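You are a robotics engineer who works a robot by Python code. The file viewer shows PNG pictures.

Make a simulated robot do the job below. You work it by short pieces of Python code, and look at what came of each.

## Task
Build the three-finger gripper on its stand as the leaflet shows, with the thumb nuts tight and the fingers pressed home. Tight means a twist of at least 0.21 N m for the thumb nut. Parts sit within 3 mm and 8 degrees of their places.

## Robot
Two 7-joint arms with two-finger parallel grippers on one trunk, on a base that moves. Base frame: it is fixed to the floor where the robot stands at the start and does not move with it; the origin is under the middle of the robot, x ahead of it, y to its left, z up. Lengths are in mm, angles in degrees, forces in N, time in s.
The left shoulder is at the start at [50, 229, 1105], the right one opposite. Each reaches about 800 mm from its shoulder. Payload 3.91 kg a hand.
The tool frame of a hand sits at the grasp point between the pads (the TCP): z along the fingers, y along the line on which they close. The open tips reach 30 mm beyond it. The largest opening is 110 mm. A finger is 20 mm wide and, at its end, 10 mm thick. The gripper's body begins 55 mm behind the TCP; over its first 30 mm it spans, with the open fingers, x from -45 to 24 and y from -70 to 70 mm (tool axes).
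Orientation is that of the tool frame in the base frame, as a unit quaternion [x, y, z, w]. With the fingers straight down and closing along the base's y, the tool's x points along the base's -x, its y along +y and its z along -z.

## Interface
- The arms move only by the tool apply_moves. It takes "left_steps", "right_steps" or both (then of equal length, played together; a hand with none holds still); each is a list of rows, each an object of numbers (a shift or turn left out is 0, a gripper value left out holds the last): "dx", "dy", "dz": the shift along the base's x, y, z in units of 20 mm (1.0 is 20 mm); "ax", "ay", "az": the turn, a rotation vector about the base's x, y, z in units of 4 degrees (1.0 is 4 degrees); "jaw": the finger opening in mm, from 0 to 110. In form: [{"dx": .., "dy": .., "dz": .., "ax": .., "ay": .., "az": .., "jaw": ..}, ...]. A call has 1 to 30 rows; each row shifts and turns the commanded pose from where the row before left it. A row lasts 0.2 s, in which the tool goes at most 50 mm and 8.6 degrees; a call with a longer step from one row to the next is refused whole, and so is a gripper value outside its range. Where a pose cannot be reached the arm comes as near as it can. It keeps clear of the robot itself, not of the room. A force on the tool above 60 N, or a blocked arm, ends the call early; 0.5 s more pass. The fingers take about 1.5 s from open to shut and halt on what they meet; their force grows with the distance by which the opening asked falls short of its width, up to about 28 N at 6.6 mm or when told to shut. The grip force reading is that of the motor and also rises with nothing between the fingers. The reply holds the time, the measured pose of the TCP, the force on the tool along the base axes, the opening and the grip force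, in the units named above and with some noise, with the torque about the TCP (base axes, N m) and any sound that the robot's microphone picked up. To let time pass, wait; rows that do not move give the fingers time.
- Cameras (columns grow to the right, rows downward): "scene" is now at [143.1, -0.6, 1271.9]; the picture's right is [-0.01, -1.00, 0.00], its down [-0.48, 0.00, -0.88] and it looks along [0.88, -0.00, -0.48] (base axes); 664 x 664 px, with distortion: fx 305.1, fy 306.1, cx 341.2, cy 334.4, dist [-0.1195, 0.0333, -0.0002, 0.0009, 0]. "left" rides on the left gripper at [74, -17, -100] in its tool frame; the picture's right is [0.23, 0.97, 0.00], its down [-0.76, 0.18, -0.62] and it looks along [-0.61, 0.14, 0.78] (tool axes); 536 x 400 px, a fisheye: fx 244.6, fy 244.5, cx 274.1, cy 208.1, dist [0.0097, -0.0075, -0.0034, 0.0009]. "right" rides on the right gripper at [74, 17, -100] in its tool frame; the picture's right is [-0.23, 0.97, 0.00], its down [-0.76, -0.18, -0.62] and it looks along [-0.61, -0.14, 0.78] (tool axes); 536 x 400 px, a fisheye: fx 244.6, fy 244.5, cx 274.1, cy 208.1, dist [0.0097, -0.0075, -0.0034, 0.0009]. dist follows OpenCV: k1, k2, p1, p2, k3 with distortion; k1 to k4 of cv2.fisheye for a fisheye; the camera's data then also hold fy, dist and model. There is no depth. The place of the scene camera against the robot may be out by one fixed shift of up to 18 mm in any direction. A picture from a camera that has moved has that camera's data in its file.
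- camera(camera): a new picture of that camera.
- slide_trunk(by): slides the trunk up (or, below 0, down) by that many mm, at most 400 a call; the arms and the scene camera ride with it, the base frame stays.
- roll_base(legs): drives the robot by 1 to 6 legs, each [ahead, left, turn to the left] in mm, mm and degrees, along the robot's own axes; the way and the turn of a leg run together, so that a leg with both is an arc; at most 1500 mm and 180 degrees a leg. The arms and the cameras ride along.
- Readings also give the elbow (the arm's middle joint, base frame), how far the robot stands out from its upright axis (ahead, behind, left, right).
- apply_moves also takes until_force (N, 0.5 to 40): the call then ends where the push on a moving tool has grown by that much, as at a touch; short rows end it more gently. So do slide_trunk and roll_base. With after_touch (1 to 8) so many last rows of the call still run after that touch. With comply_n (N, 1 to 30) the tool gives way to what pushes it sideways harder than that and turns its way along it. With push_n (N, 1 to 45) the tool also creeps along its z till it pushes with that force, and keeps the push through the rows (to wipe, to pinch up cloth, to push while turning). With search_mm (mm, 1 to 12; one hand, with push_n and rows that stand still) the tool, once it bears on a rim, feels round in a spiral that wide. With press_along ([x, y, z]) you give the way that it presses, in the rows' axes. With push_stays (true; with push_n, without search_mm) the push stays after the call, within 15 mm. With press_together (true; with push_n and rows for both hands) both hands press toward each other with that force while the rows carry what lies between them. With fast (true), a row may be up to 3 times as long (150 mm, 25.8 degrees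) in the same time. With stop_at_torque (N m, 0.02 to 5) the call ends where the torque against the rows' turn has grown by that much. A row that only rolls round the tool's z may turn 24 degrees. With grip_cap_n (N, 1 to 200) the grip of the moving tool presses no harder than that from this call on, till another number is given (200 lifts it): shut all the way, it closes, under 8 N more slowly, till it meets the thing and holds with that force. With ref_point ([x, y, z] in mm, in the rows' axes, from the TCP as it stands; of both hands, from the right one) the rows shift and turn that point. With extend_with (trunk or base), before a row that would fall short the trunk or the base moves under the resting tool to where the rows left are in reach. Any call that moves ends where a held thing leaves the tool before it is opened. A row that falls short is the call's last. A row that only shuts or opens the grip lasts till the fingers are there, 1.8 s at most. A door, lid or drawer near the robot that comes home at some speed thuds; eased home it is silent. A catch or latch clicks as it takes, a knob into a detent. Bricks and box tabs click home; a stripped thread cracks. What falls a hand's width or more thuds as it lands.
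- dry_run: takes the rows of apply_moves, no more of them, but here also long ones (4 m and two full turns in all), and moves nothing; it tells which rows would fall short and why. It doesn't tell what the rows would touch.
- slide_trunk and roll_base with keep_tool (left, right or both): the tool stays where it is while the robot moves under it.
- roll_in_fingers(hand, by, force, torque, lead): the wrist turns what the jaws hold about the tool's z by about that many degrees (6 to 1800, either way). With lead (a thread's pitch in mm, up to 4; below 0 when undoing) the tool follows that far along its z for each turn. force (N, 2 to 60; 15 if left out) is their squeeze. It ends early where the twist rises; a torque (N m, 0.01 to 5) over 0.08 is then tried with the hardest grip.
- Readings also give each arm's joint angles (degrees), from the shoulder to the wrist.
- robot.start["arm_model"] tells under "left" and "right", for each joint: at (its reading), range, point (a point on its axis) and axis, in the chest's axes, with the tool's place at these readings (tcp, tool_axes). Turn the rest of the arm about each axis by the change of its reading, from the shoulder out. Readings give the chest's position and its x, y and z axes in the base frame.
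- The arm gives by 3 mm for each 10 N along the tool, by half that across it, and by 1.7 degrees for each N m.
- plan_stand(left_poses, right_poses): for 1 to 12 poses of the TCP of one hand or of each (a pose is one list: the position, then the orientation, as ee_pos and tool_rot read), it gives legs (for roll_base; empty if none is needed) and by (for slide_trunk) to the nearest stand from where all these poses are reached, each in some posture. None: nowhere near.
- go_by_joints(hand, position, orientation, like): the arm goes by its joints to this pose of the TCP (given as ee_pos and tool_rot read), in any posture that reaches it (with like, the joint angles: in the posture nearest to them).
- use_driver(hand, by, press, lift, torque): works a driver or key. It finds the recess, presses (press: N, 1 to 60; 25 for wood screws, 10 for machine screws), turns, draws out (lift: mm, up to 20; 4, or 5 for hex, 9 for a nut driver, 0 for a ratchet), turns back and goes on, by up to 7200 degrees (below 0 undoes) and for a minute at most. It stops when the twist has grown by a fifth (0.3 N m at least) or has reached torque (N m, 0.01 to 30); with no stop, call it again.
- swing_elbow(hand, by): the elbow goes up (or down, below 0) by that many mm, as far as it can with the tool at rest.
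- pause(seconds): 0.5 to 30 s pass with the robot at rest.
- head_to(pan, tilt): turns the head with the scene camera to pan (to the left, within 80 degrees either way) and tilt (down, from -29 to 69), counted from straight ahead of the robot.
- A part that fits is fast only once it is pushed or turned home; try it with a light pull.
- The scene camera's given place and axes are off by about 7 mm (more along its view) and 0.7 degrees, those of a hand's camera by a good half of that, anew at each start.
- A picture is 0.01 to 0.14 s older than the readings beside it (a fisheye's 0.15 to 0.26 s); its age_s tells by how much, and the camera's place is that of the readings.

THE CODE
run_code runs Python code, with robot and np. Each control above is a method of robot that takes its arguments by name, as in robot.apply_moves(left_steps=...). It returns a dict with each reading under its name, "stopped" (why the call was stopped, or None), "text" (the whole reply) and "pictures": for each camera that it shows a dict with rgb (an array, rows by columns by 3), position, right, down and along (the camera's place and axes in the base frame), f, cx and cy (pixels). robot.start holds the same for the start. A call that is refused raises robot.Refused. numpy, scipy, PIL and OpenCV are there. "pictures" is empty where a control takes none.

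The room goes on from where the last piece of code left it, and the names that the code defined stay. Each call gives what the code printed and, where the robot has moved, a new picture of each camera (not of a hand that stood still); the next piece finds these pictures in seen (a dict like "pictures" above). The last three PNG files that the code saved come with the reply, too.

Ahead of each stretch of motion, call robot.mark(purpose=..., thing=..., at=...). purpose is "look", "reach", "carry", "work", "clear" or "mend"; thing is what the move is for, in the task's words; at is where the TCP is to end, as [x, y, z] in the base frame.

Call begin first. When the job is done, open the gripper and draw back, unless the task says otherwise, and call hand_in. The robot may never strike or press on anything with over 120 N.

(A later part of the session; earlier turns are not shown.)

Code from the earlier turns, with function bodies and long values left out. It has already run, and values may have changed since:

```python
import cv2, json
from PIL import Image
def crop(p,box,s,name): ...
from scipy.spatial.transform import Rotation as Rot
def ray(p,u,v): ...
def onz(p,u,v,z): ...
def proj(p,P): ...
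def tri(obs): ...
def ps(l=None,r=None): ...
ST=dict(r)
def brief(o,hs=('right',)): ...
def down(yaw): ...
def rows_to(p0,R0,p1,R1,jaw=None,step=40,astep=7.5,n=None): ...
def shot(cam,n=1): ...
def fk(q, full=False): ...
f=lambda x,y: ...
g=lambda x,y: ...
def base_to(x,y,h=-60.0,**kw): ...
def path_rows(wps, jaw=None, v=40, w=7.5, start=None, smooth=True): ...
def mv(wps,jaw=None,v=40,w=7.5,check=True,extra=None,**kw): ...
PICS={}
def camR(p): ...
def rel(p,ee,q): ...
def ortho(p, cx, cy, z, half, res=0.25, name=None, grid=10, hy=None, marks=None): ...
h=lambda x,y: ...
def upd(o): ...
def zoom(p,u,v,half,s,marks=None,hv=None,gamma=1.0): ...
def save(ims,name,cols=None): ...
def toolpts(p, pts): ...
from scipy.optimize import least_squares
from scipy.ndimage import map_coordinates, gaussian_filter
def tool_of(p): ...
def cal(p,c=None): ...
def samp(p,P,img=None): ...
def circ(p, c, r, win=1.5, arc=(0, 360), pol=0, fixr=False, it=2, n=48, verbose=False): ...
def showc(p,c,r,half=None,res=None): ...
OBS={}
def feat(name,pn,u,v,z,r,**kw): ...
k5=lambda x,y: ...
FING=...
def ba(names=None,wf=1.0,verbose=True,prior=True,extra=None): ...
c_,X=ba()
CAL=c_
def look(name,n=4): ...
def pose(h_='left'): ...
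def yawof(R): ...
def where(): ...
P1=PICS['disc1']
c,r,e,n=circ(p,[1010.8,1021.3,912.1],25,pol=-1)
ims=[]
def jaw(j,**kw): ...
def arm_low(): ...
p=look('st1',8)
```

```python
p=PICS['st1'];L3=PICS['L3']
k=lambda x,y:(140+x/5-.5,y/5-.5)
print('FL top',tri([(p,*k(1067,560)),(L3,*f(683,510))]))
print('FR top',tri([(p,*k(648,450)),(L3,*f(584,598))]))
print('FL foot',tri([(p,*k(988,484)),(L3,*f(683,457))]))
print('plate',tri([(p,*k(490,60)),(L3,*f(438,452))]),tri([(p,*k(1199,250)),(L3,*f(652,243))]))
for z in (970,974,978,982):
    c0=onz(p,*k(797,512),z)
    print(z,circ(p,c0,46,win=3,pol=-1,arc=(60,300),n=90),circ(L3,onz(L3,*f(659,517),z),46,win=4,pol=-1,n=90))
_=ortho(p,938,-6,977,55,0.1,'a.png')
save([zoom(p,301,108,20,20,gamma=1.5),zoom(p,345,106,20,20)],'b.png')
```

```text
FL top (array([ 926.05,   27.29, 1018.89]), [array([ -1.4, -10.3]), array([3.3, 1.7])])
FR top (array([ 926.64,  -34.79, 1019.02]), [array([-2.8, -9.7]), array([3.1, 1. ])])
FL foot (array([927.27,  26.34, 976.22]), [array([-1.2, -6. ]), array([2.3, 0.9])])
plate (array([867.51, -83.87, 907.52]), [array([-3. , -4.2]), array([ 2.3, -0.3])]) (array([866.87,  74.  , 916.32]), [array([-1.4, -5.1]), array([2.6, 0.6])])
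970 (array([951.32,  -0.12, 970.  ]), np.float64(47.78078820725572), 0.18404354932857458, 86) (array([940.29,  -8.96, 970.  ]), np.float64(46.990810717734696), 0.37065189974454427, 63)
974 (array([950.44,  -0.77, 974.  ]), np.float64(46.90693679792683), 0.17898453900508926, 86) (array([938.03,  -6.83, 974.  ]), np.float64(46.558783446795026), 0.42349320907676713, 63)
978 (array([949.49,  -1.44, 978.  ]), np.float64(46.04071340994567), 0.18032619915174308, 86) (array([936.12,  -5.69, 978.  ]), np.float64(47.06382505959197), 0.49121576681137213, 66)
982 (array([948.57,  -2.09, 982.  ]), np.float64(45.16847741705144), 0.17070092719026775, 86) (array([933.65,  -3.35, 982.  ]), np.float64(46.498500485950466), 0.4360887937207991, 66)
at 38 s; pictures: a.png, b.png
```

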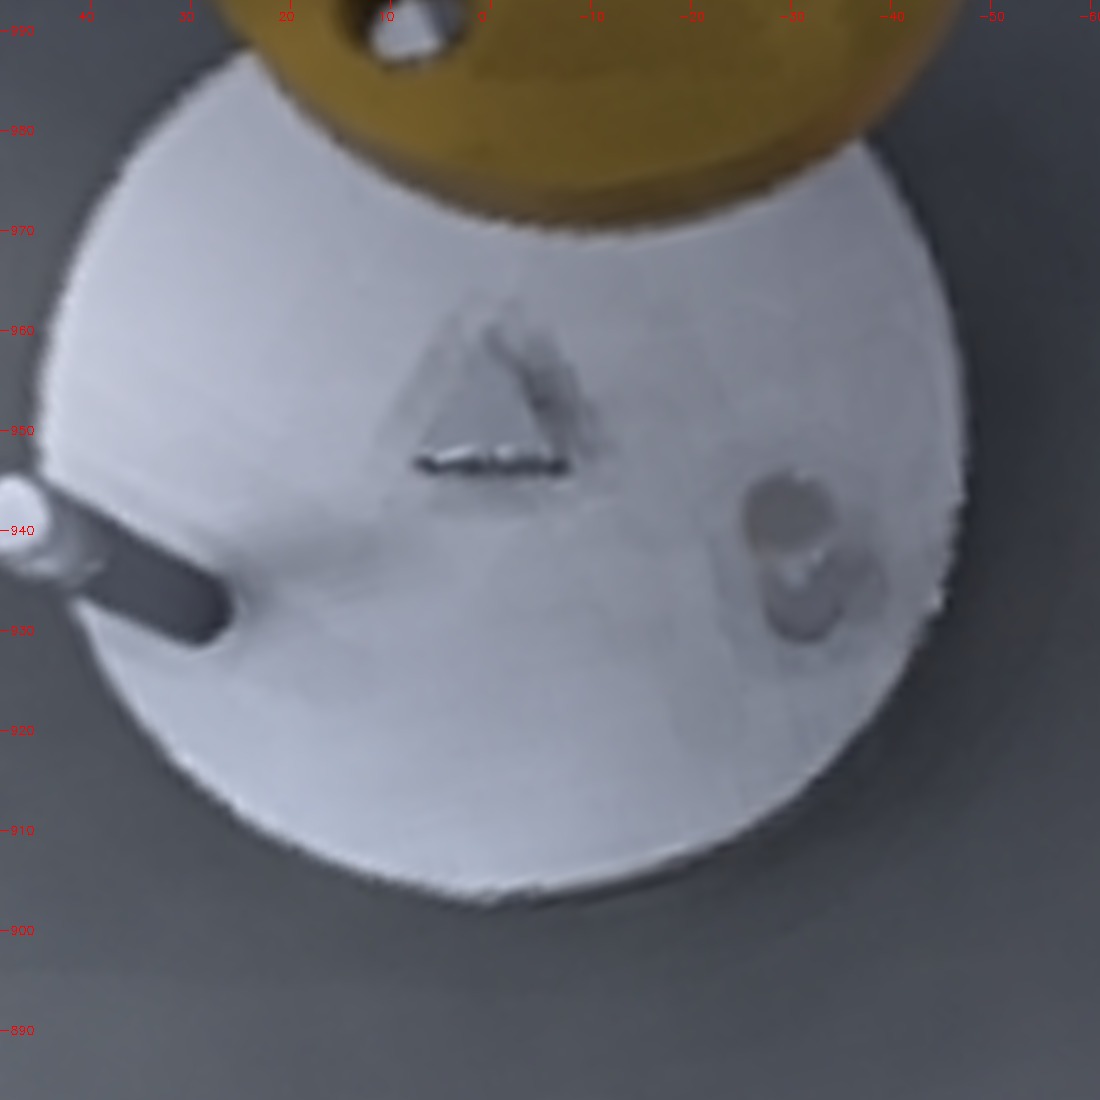

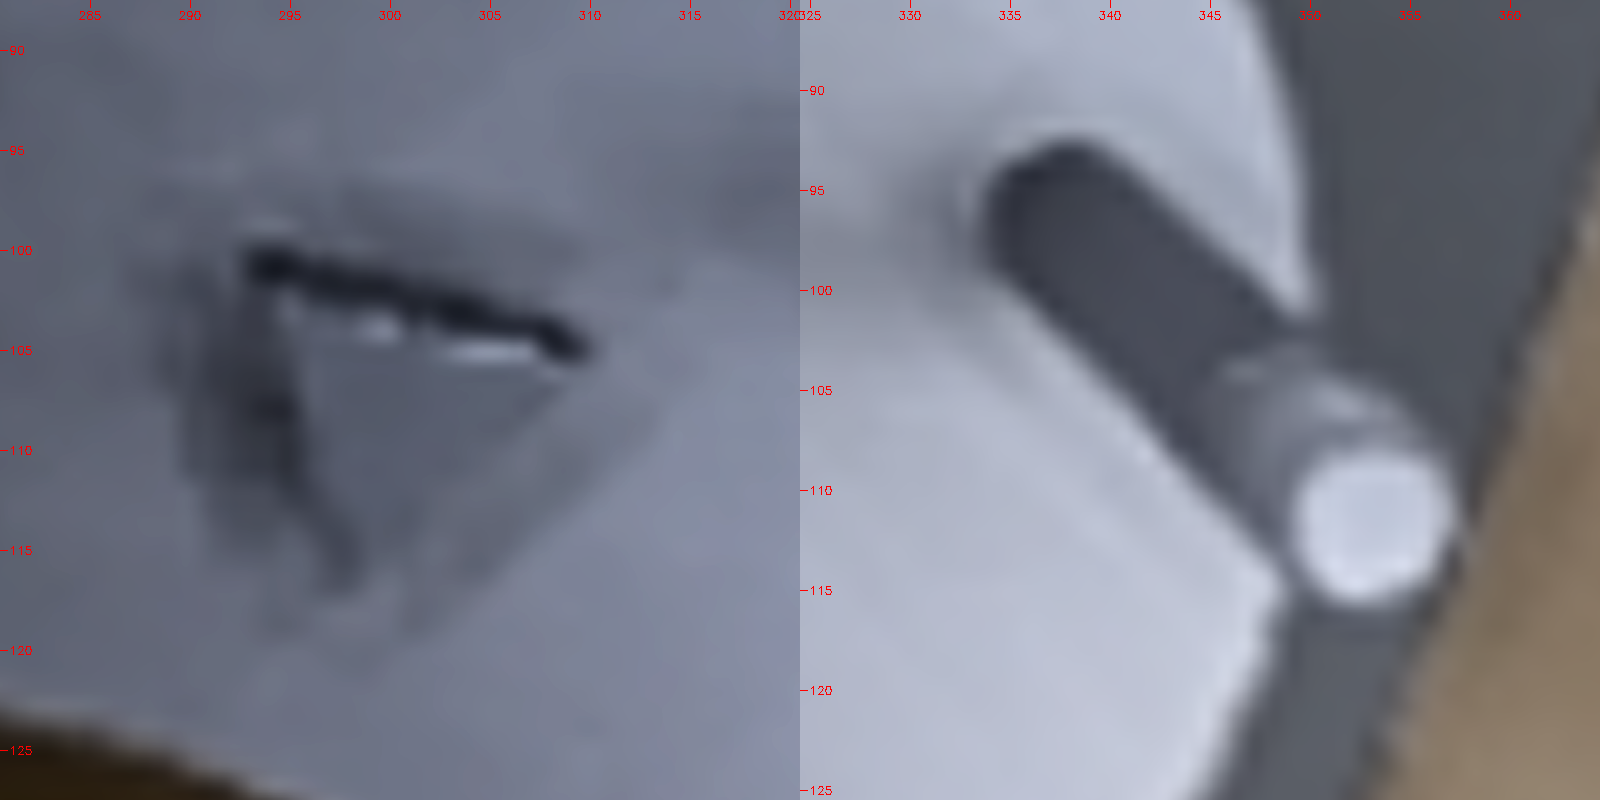

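```python
for k_ in ('l2h','l2hub','l2p','cv','n1','n2'): OBS.pop(k_)
for k_ in OBS: OBS[k_].pop('disc2',None)
c_,X=ba(verbose=False)
print({k:v for k,v in X.items()})
mv([([951,-0.5,1053],down(0))],v=25)
where()
p=look('st2',8)
crop(p,(140,0,400,230),5,'a.png')
for z in (968,970,972,974,976):
    print(z,circ(PICS['st1'],[951,-.5,z],47,win=3,pol=-1,arc=(60,300),n=90),circ(p,[951,-.5,z],47,win=3,pol=-1,arc=(100,260),n=90))
```

```text
cal [-0.51  0.07  0.54 -5.59  0.95  2.53  1.05  9.72 29.93] sd [0.43 0.17 0.18 1.59 0.42 1.39 0.51 0.2  0.7 ]
{'disc': array([1010.89, 1020.83,  913.1 ]), 'dh1': array([1000.66, 1006.69,  913.36]), 'dh2': array([1004.08, 1036.29,  913.32]), 'l1h': array([914.34, 956.03, 914.11]), 'l1hub': array([930.95, 917.34, 926.43]), 'b2': array([837.52, 998.23, 935.9 ])}
t 38.5 stopped None base [216.9, -42.9, -59.9]
 left pos [948.3, -1.4, 1053.0] z-axis [ 0.  0. -1.] yaw -0.1 F [0.1, 0.3, -1.2] T [0.03, 0.04, -0.01] open 49.4 grip 28.2
  joints [101.9, 93.2, -107.2, 75.1, -89.2, 84.8, -138.0] elbow [713.8, 184.3, 1270.5]
  > left joints allow a turn about the tool's z of: [30.0, -310.0]
  true TCP [ 948.69   -0.57 1051.87] yaw -0.13 lean deg [0.03 0.11]
968 (array([951.82,   0.23, 968.  ]), np.float64(48.21662434722008), 0.1836998899158111, 86) (array([945.26,   0.29, 968.  ]), np.float64(45.58144499541347), 0.07444484111409366, 42)
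970 (array([951.38,  -0.09, 970.  ]), np.float64(47.79587360502951), 0.1969944398301564, 86) (array([949.84,   0.4 , 970.  ]), np.float64(47.199443286141054), 0.7437019992553502, 65)
972 (array([950.89,  -0.45, 972.  ]), np.float64(47.348114812982566), 0.19532862036725618, 86) (array([941.75,  -3.41, 972.  ]), np.float64(40.74507636923075), 0.21741179677007239, 66)
974 (array([950.43,  -0.77, 974.  ]), np.float64(46.926714494514464), 0.17714481831311701, 86) (array([944.46,   0.75, 974.  ]), np.float64(45.52113829669199), 0.15557368678512873, 46)
976 (array([949.98,  -1.1 , 976.  ]), np.float64(46.48548116127154), 0.19504698992791702, 86) (array([950.39,   0.88, 976.  ]), np.float64(47.424037113524186), 0.6151308628631824, 71)
at 38 s; pictures: scene, left, a.png
```

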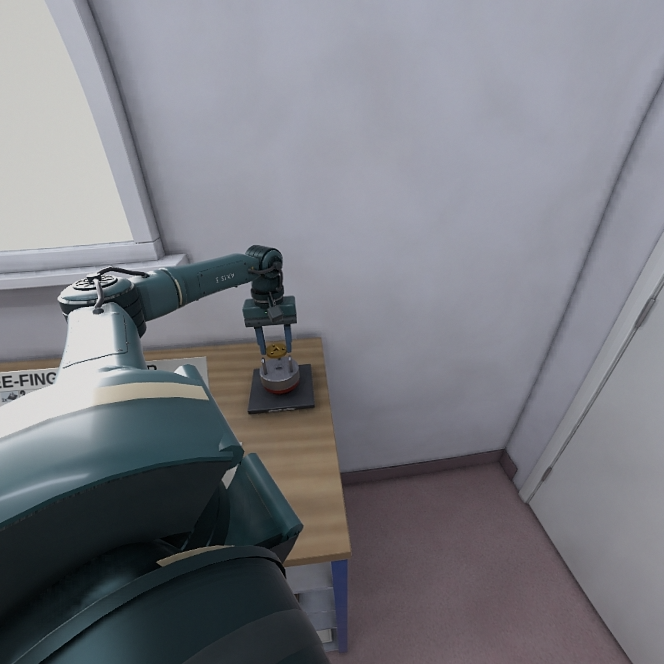

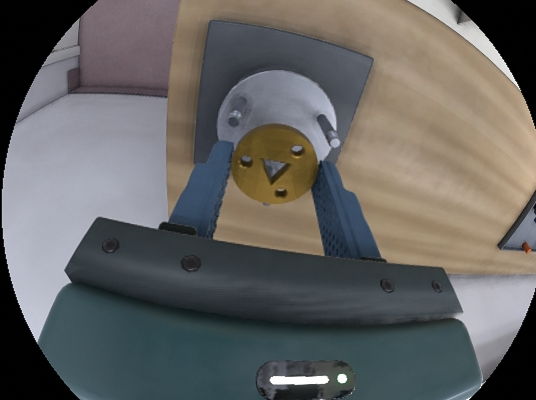

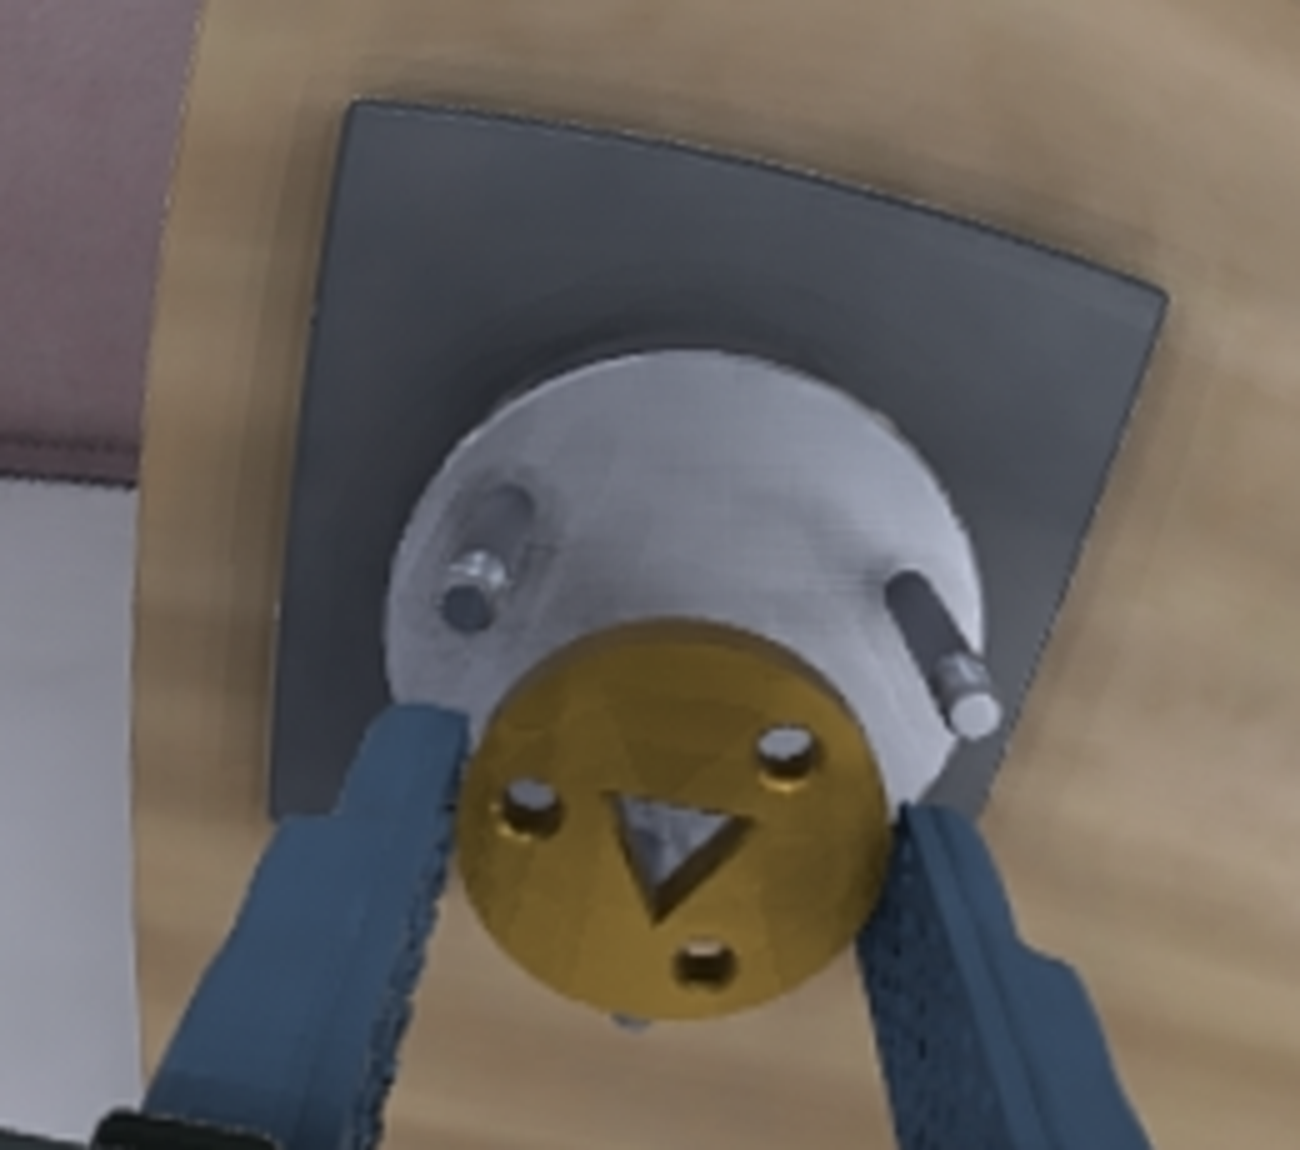

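```python
G=dict(hp=80.,zp=911.,Rb=47.,zb=973.,Rs=36.,zs=1017.)
def rz(a): 
    a=np.radians(a);return np.array([[np.cos(a),-np.sin(a),0],[np.sin(a),np.cos(a),0],[0,0,1]])
def S2W(s,P): return (rz(s[3])@np.atleast_2d(P).T).T+np.array([s[0],s[1],s[2]])
def rays(p,uv):
    K=np.array([[p['f'],0,p['cx']],[0,p['fy'],p['cy']],[0,0,1.]])
    xy=cv2.fisheye.undistortPoints(np.array(uv,float).reshape(-1,1,2),K,np.array(p['dist'],float))[:,0]
    return p['along']+xy[:,:1]*p['right']+xy[:,1:]*p['down']
def edge_scan(p,P,N,win,chan,test=None):
    # P points, N unit normals (world); returns pixels of the strongest rise of chan along N
    ts=np.linspace(-win,win,41);Q=P[:,None,:]+N[:,None,:]*ts[None,:,None]
    uv=proj(p,Q.reshape(-1,3)).reshape(len(P),41,2)
    I=np.stack([map_coordinates(p['rgb'][...,k].astype(float),[uv[...,1],uv[...,0]],order=3,mode='nearest') for k in range(3)],-1)
    g=np.gradient(chan(I),axis=1);j=g.argmax(1);i=np.arange(len(P))
    ok=(j>1)&(j<39)&(uv[:,:,1].min(1)>2)&(np.hypot(uv[:,20,0]-274,uv[:,20,1]-208)<255)
    jj=np.clip(j,1,39);a,b,c=g[i,jj-1],g[i,jj],g[i,jj+1];off=np.clip(.5*(a-c)/np.minimum(a-2*b+c,-1e-9),-.5,.5)
    if test: ok&=test(I[:,:6].mean(1),I[:,-6:].mean(1))
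    E=uv[i,jj]+off[:,None]*(uv[i,jj+1]-uv[i,jj-1])/2
    return E[ok]
def isgrey(c): return (np.abs(c[:,2]-c[:,0])<0.28*c.mean(1)+2)&(c[:,2]>=c[:,0]-3)
def stand_edges(p,s,win=3.):
    cam=rz(-s[3])@(p['position']-np.array(s[:3]));E={}
    for k in range(4):
        n=rz(90*k)@[1,0,0];t=rz(90*k)@[0,1,0]
        if cam@n>G['hp']-1: continue
        P=np.array([n*G['hp']+t*a+[0,0,G['zp']] for a in np.linspace(-74,74,50)])
        e=edge_scan(p,S2W(s,P),np.tile(rz(s[3])@n,(len(P),1)),win+1.5,lambda I:I[...,0],lambda a,b:isgrey(a)&(b[:,0]>b[:,2]*1.18)&(b[:,0]<b[:,2]*1.9)&(b[:,0]>a[:,0]+15))
        if len(e)>4: E['p%d'%k]=e
    an=np.radians(np.arange(0,360,3));N=np.stack([np.cos(an),np.sin(an),0*an],1);N=N[N@cam<G['Rb']+8]
    e=edge_scan(p,S2W(s,N*G['Rb']+[0,0,G['zb']]),N@rz(s[3]).T,win,lambda I:-I.sum(-1),lambda a,b:isgrey(a)&isgrey(b)&(a.mean(1)>b.mean(1)+15))
    if len(e)>4: E['rim']=e
    return E
def stand_res(p,s,E,g,tilt=(0,0),lab=False):
    T=Rot.from_rotvec([tilt[0],tilt[1],0],degrees=True).as_matrix()
    cam=rz(-s[3])@(p['position']-np.array(s[:3]));out={}
    for k,uv in E.items():
        d=rays(p,uv)@T.T@rz(-s[3]).T
        z=g['zp'] if k[0]=='p' else g['zb'] if k=='rim' else g['zs']
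        Q=cam+d*((z-cam[2])/d[:,2])[:,None];sc=np.linalg.norm(Q-cam,axis=1)/244.
        if k[0]=='p': r=(Q@(rz(90*int(k[1]))@[1,0,0])-g['hp'])/sc/.35
        elif k=='rim': r=(np.hypot(Q[:,0],Q[:,1])-g['Rb'])/sc/.35
        else: r=((Q[0,:2]-(rz(120*int(k[1]))@[g['Rs'],0,0])[:2])/sc[0]/.08)
        out[k]=r
    return out if lab else np.concatenate(list(out.values()))
def fit_stand(p,s0,studs=(),win=4.,verbose=True,show=None):
    s=np.array(s0,float);tl=np.zeros(2)
    for w_ in (win,2.5,2.):
        E=stand_edges(p,s,w_)
        for k,uv in studs: E['s%d'%k]=np.array([uv])
        f_=lambda x:np.concatenate([stand_res(p,x[:4],E,G,x[4:]),[x[2]/.25,x[4]/.04,x[5]/.04]])
        o=least_squares(f_,np.concatenate([s,tl]),loss='soft_l1');s=o.x[:4];tl=o.x[4:]
    if verbose: print('  stand',s,'tilt',tl,{k:(len(v),round(float(np.median(np.abs(v))*.35),2)) for k,v in stand_res(p,s,E,G,tl,True).items()})
    if show: Image.fromarray(zoom(p,274,125,150,4,np.concatenate(list(E.values())),hv=125)).save(show)
    return s,E
s1,E1=fit_stand(PICS['st1'],[951,-.5,0,0],show='a.png')
s2,E2=fit_stand(PICS['st2'],[951,-.5,0,0],show='b.png')
ims=[];OBS2={}
for pn,kk,xy in (('st1',1,(1067,560)),('st1',2,(648,452)),('st2',1,(974,712)),('st2',2,(467,608))):
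    p=PICS[pn];c,r,e,n=circ(p,onz(p,*k(*xy),1017),3,win=1.);ims.append(showc(p,c,r));print(pn,kk,c,r,e,n);OBS2[pn,kk]=proj(p,c)[0]
save(ims,'c.png')
```

```text
stand [950.66  -3.    -0.33   0.27] tilt [-0.62  0.02] {'p1': (22, 0.29), 'p2': (49, 0.11), 'p3': (50, 0.14), 'rim': (69, 0.19)}
  stand [946.91   0.92  -4.16   0.14] tilt [-0.22  0.09] {'p1': (38, 0.2), 'p2': (50, 0.1), 'p3': (50, 0.11), 'rim': (43, 0.41)}
st1 1 [ 933.75   31.98 1017.  ] 2.9870559004159483 0.10012470960364284 48
st1 2 [ 934.03  -31.07 1017.  ] 3.5740010899084584 0.18712260328930075 43
st2 1 [ 928.33   31.98 1017.  ] 2.958714849141782 0.10411404281338799 46
st2 2 [ 928.39  -28.32 1017.  ] 3.0648806374104733 0.09207914782041082 44
at 38 s; pictures: a.png, b.png, c.png
```

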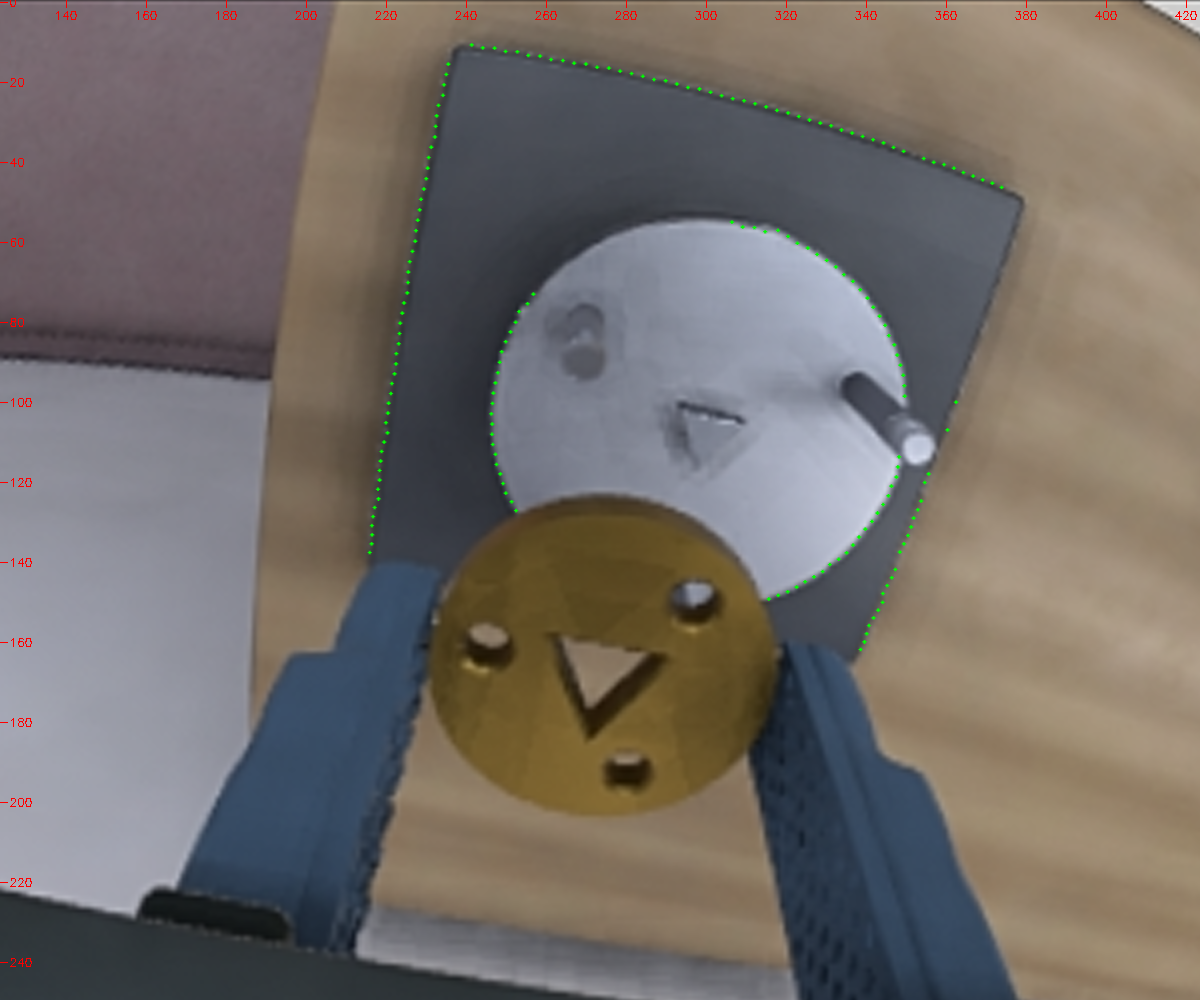

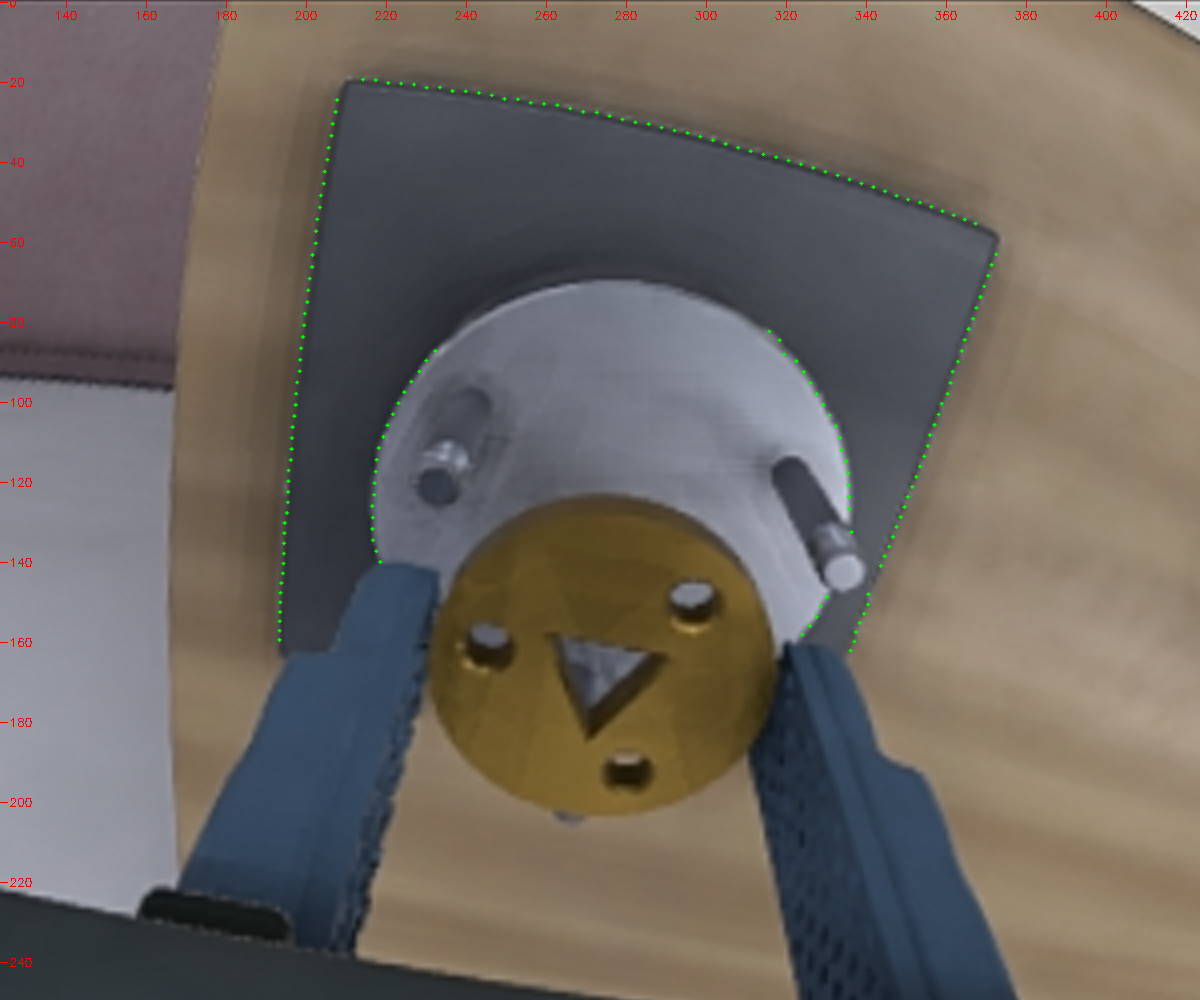

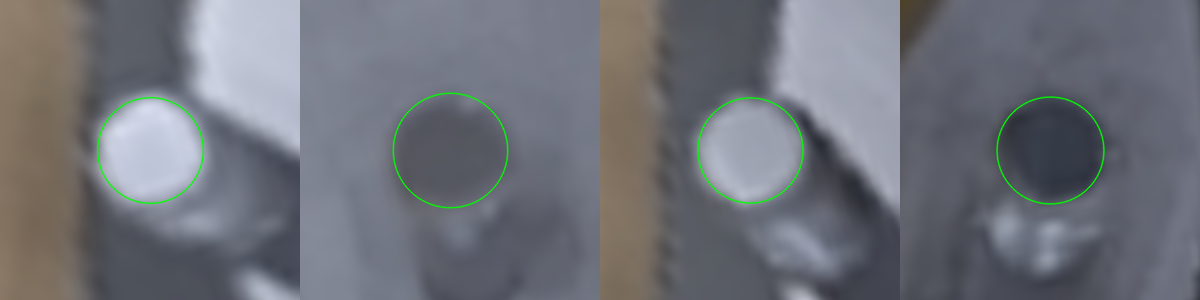

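```python
o=upd(robot.pause(seconds=0.5));brief(o,('left',));where()
p=look('st3',8);print(p['age_s'])
s3,E3=fit_stand(p,[950,-.5,0,0],show='a.png')
ims=[]
for pn,kk,xy in (('st3',1,(933,31)),('st3',2,(933,-31))):
    c,r,e,n=circ(p,[xy[0],xy[1],1017],3,win=2.5);c,r,e,n=circ(p,c,3,win=1.);ims.append(showc(p,c,r));print(pn,kk,c,r,e,n);OBS2[pn,kk]=proj(p,c)[0]
save(ims,'c.png')
```

```text
t 39.0 stopped None base [216.9, -42.9, -59.9]
 left pos [948.4, -1.2, 1053.3] z-axis [ 0.  0. -1.] yaw -0.1 F [-0.2, -0.3, -0.7] T [-0.01, -0.01, -0.01] open 49.4 grip 28.0
  joints [101.9, 93.1, -107.1, 75.0, -89.2, 84.9, -138.1] elbow [713.8, 184.3, 1270.5]
  true TCP [ 948.83   -0.47 1052.14] yaw -0.12 lean deg [-0.    0.16]
0.212
  stand [948.24  -1.21  -0.78   0.3 ] tilt [-0.36  0.3 ] {'p1': (12, 0.15), 'p2': (50, 0.14), 'p3': (50, 0.15), 'rim': (41, 0.23)}
st3 1 [ 932.28   31.91 1017.  ] 3.019348777821718 0.0498564212869641 48
st3 2 [ 932.44  -30.62 1017.  ] 3.1410591733363122 0.08020591444153635 46
at 39 s; pictures: scene, a.png, c.png
```

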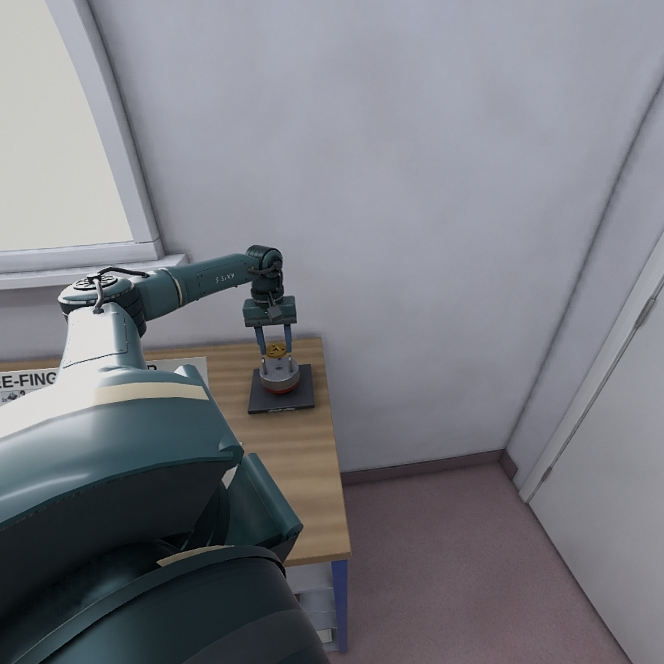

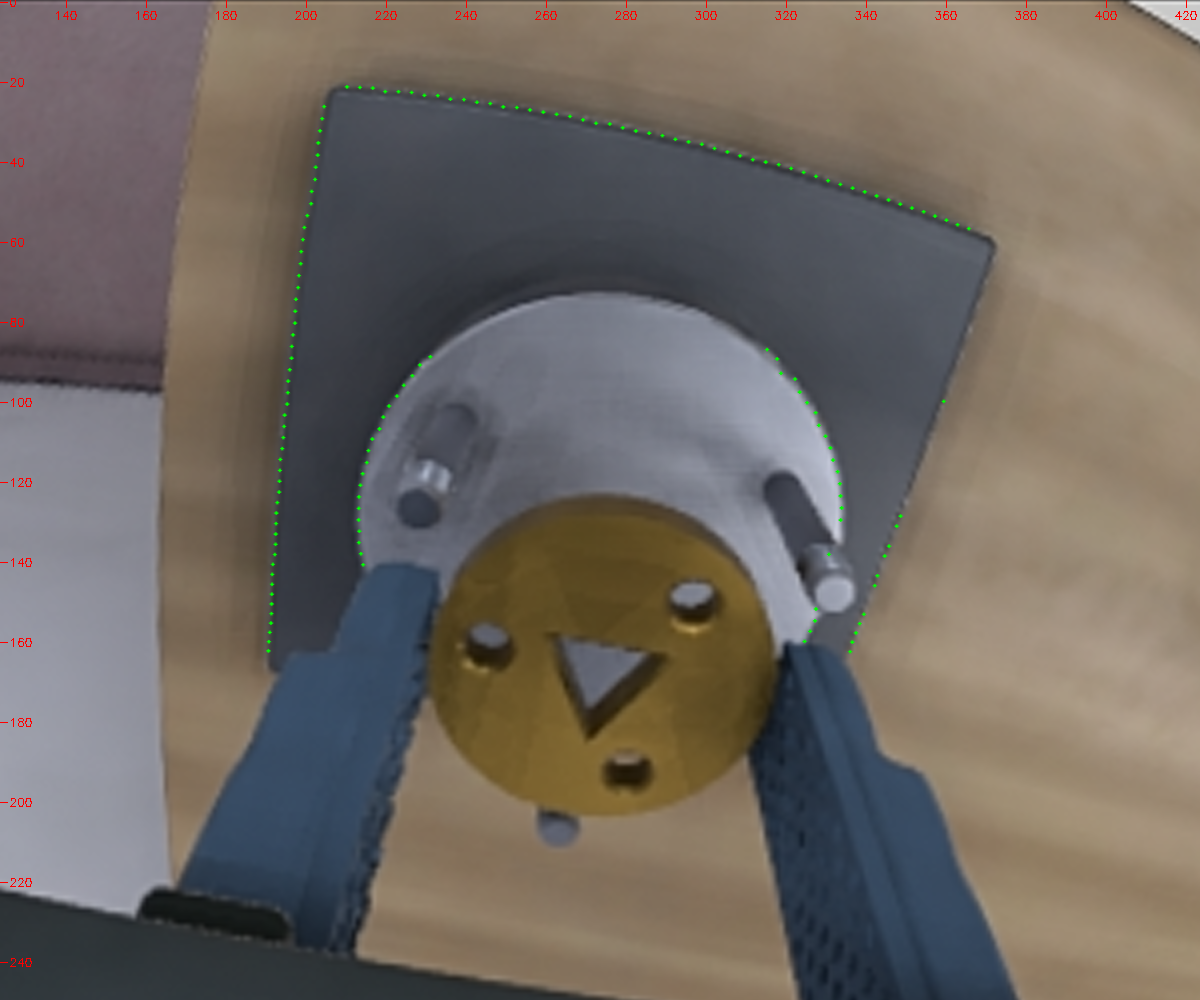

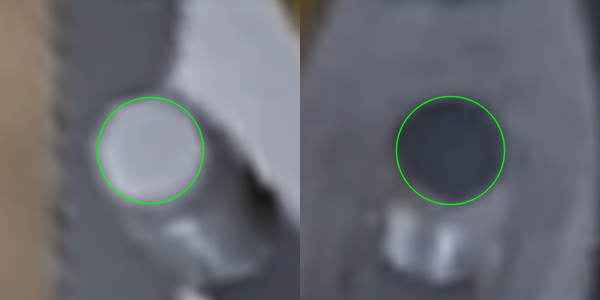

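```python
p=PICS['st3']
c,r,e,n=circ(p,onz(p,263,206,1017),3,win=1.,arc=(-80,80),fixr=True);print(c,r,e,n);OBS2['st3',0]=proj(p,c)[0];im0=showc(p,c,r)
OBS2['st1',2]=None
SET={'st1':(s1,E1),'st2':(s2,E2),'st3':(s3,E3)}
for (pn,kk),uv in OBS2.items():
    if uv is not None: SET[pn][1]['s%d'%kk]=np.array([uv])
def global_fit(SET,loose=('st2',),free=('zp','Rb','zb','zs','hp')):
    names=list(SET)
    def res(x,lab=False):
        c=x[:6];e,w,zt=x[6:9];g=dict(G);g.update(zip(free,x[9:9+len(free)]));r=[];L={}
        o=9+len(free)
        for i,n in enumerate(names):
            s=x[o+6*i:o+6*i+6];p=cal(PICS[n],c)
            L[n]=stand_res(p,s[:4],SET[n][1],g,s[4:],True)
            r+=[v*(.4 if k[0]!='s' else 1) for k,v in L[n].items()]
            r.append([s[2]/(5 if n in loose else .7),s[4]/.12,s[5]/.12])
        p=cal(P1,c);t,Rt=tool_of(P1)
        for j,sy,sx,u,v in FING: r.append((proj(p,t+Rt@[sx*w,sy*(j/2+e),zt])[0]-[u,v])/.4)
        r.append(list(c[:3]/.6)+list(c[3:]/4)+[e/1.,(w-10)/1,(zt-30)/.5,(g['hp']-80)/.5])
        return L if lab else np.concatenate(r)
    x0=np.concatenate([CAL,[1,9.7,30],[G[k] for k in free]]+[list(SET[n][0])+[0,0] for n in names])
    o=least_squares(res,x0,loss='soft_l1');sd=np.sqrt(np.diag(np.linalg.inv(o.jac.T@o.jac)));m=9+len(free)
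    print('cal',o.x[:9],'sd',sd[:9]);print(dict(zip(free,np.round(o.x[9:m],2).tolist())),sd[9:m])
    L=res(o.x,True)
    for i,n in enumerate(names): print(n,o.x[m+6*i:m+6*i+6],{k:round(float(np.median(np.abs(v))),2) for k,v in L[n].items()})
    return o.x[:6],dict(zip(free,o.x[9:m])),{n:o.x[m+6*i:m+6*i+6] for i,n in enumerate(names)}
c2,g2,ss=global_fit(SET)
save([im0],'a.png')
```

```text
[ 985.61   -0.49 1017.  ] 3 0.0812504676613508 23
cal [-1.02  0.19  0.53 -4.43  0.34  2.99  1.14  9.77 29.96] sd [0.2  0.13 0.1  0.82 0.42 1.39 0.46 0.14 0.5 ]
{'zp': 914.27, 'Rb': 47.94, 'zb': 969.29, 'zs': 1017.7, 'hp': 79.34} [2.23 0.2  1.81 1.58 0.47]
st1 [951.73   0.54   0.67   0.33   0.03   0.04] {'p1': 0.86, 'p2': 0.37, 'p3': 0.39, 'rim': 0.87, 's1': 0.69}
st2 [947.6    2.63  -4.7    0.04   0.11   0.05] {'p1': 0.35, 'p2': 0.37, 'p3': 0.35, 'rim': 1.3, 's1': 0.21, 's2': 0.58}
st3 [950.58   0.22  -0.52   0.12  -0.1   -0.16] {'p1': 0.73, 'p2': 0.47, 'p3': 0.51, 'rim': 1.39, 's1': 3.62, 's2': 0.53, 's0': 8.7}
at 39 s; pictures: a.png
```

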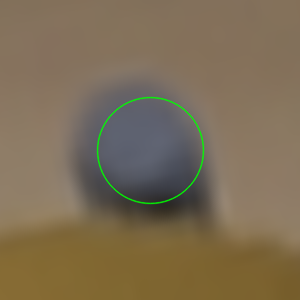

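```python
CAL=c2;G.update(g2)
for n in PICS:
    PICS[n]={**PICS[n],**cal(PICS[n])}
p=PICS['st3'];t,Rt=tool_of(p)
for dz in (22.5,23,23.5,24,24.5):
    c,r,e,n=circ(p,t+[0,0,-dz],25,pol=0,win=1.5,n=90);print(dz,Rt.T@(c-t),round(r,2),round(e,2),n)
c,r,e,n=circ(p,t+[0,0,-24],25,pol=0,win=1.5,n=90)
_=ortho(p,c[0],c[1],c[2],32,0.07,'a.png',marks=[(c[0],c[1],r)])
print(c,t)
```

```text
22.5 [ 1.34 -0.14 22.5 ] 24.82 0.1 82
23 [ 1.04 -0.06 23.  ] 24.93 0.1 81
23.5 [ 0.76  0.   23.5 ] 25.02 0.1 81
24 [ 0.47  0.07 24.  ] 25.13 0.12 82
24.5 [ 0.18  0.15 24.5 ] 25.24 0.09 81
[ 948.35   -0.34 1028.14] [ 948.83   -0.47 1052.14]
at 39 s; pictures: a.png
```

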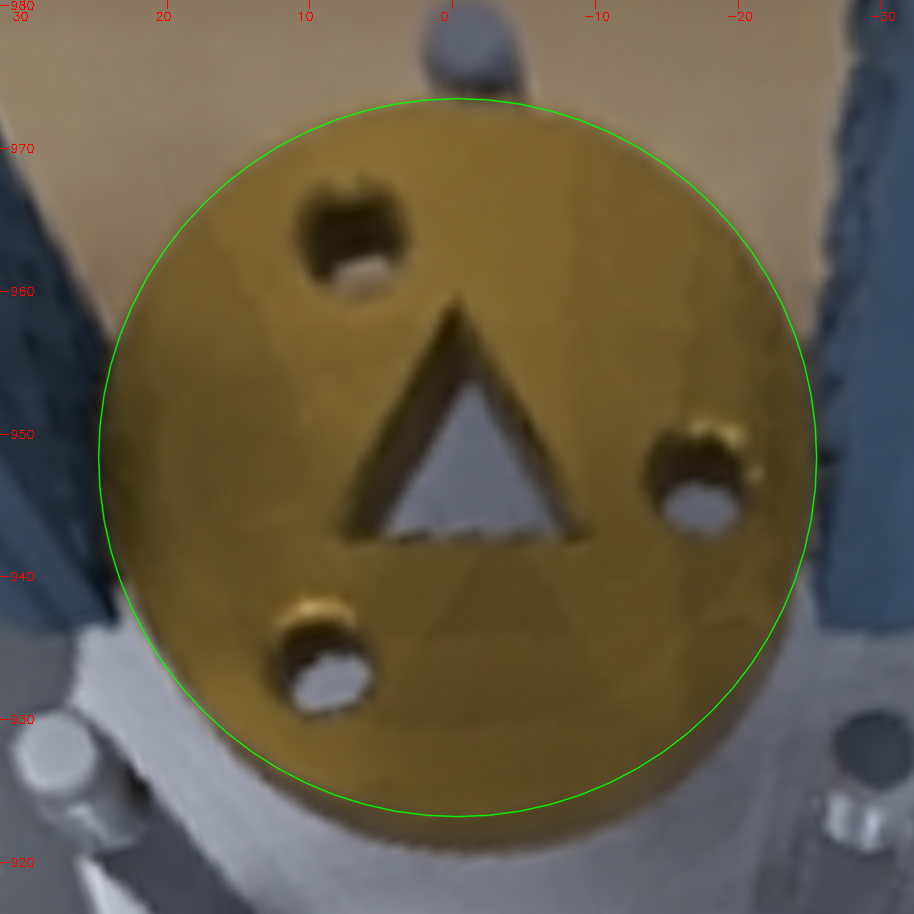

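```python
STILL=[dict(dz=0.0),dict(dz=0.0)]
def dmv(ds,jaw=None,v=25,yaw=0.,still=True,**kw):
    # relative waypoints (cumulative offsets from here)
    t,R=pose();ds=np.atleast_2d(np.array(ds,float))
    R1=Rot.from_euler('z',yaw,degrees=True)*R
    rows=path_rows([(t+d,R1) for d in ds],jaw,v,start=(t,R))
    o=upd(robot.apply_moves(left_steps=rows+(STILL if still else []),**kw));brief(o,('left',));return o
dmv([[2.5,0.65,-6],[2.5,0.65,-39]],v=14,yaw=0.2)
where()
p=look('st4',8)
s4,E4=fit_stand(p,[950.6,.2,0,0],show='a.png')
t,Rt=tool_of(p)
print('disc',circ(p,t+Rt@[.8,0,23.4],25,n=90))
ims=[]
for kk in (1,2):
    c0=S2W(s4,rz(120*kk)@[36,0,G['zs']])[0]
    c,r,e,n=circ(p,c0,3,win=1.);ims.append(showc(p,c,r));print(kk,c0,c,r,e,n);OBS2['st4',kk]=proj(p,c)[0]
save(ims,'c.png')
```

```text
t 40.3 stopped None base [216.9, -42.9, -59.9]
 left pos [951.4, -0.4, 1012.1] z-axis [ 0.  0. -1.] yaw -0.1 F [0.1, -0.2, -1.5] T [0.01, -0.01, -0.02] open 49.4 grip 27.9
  joints [97.0, 91.2, -110.8, 72.7, -86.0, 76.9, -139.0] elbow [716.7, 174.5, 1270.4]
  > left joints allow a turn about the tool's z of: [30.0, -310.0]
  true TCP [ 951.35   -0.44 1012.52] yaw -0.05 lean deg [-0.09  0.13]
  stand [949.57  -0.76  -0.82   0.28] tilt [-0.36 -0.01] {'p1': (32, 0.18), 'p2': (49, 0.1), 'p3': (50, 0.17), 'rim': (39, 0.4)}
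disc (array([950.44,  -0.42, 989.12]), np.float64(25.023751980313477), 0.11242724290171324, 84)
1 [ 931.41   30.33 1016.87] [ 931.52   30.38 1016.87] 3.731882720994517 0.27188547896946513 34
2 [ 931.72  -32.02 1016.87] [ 932.21  -31.11 1016.87] 2.955845054574868 0.054209014340897754 46
at 40 s; pictures: scene, left, a.png, c.png
```

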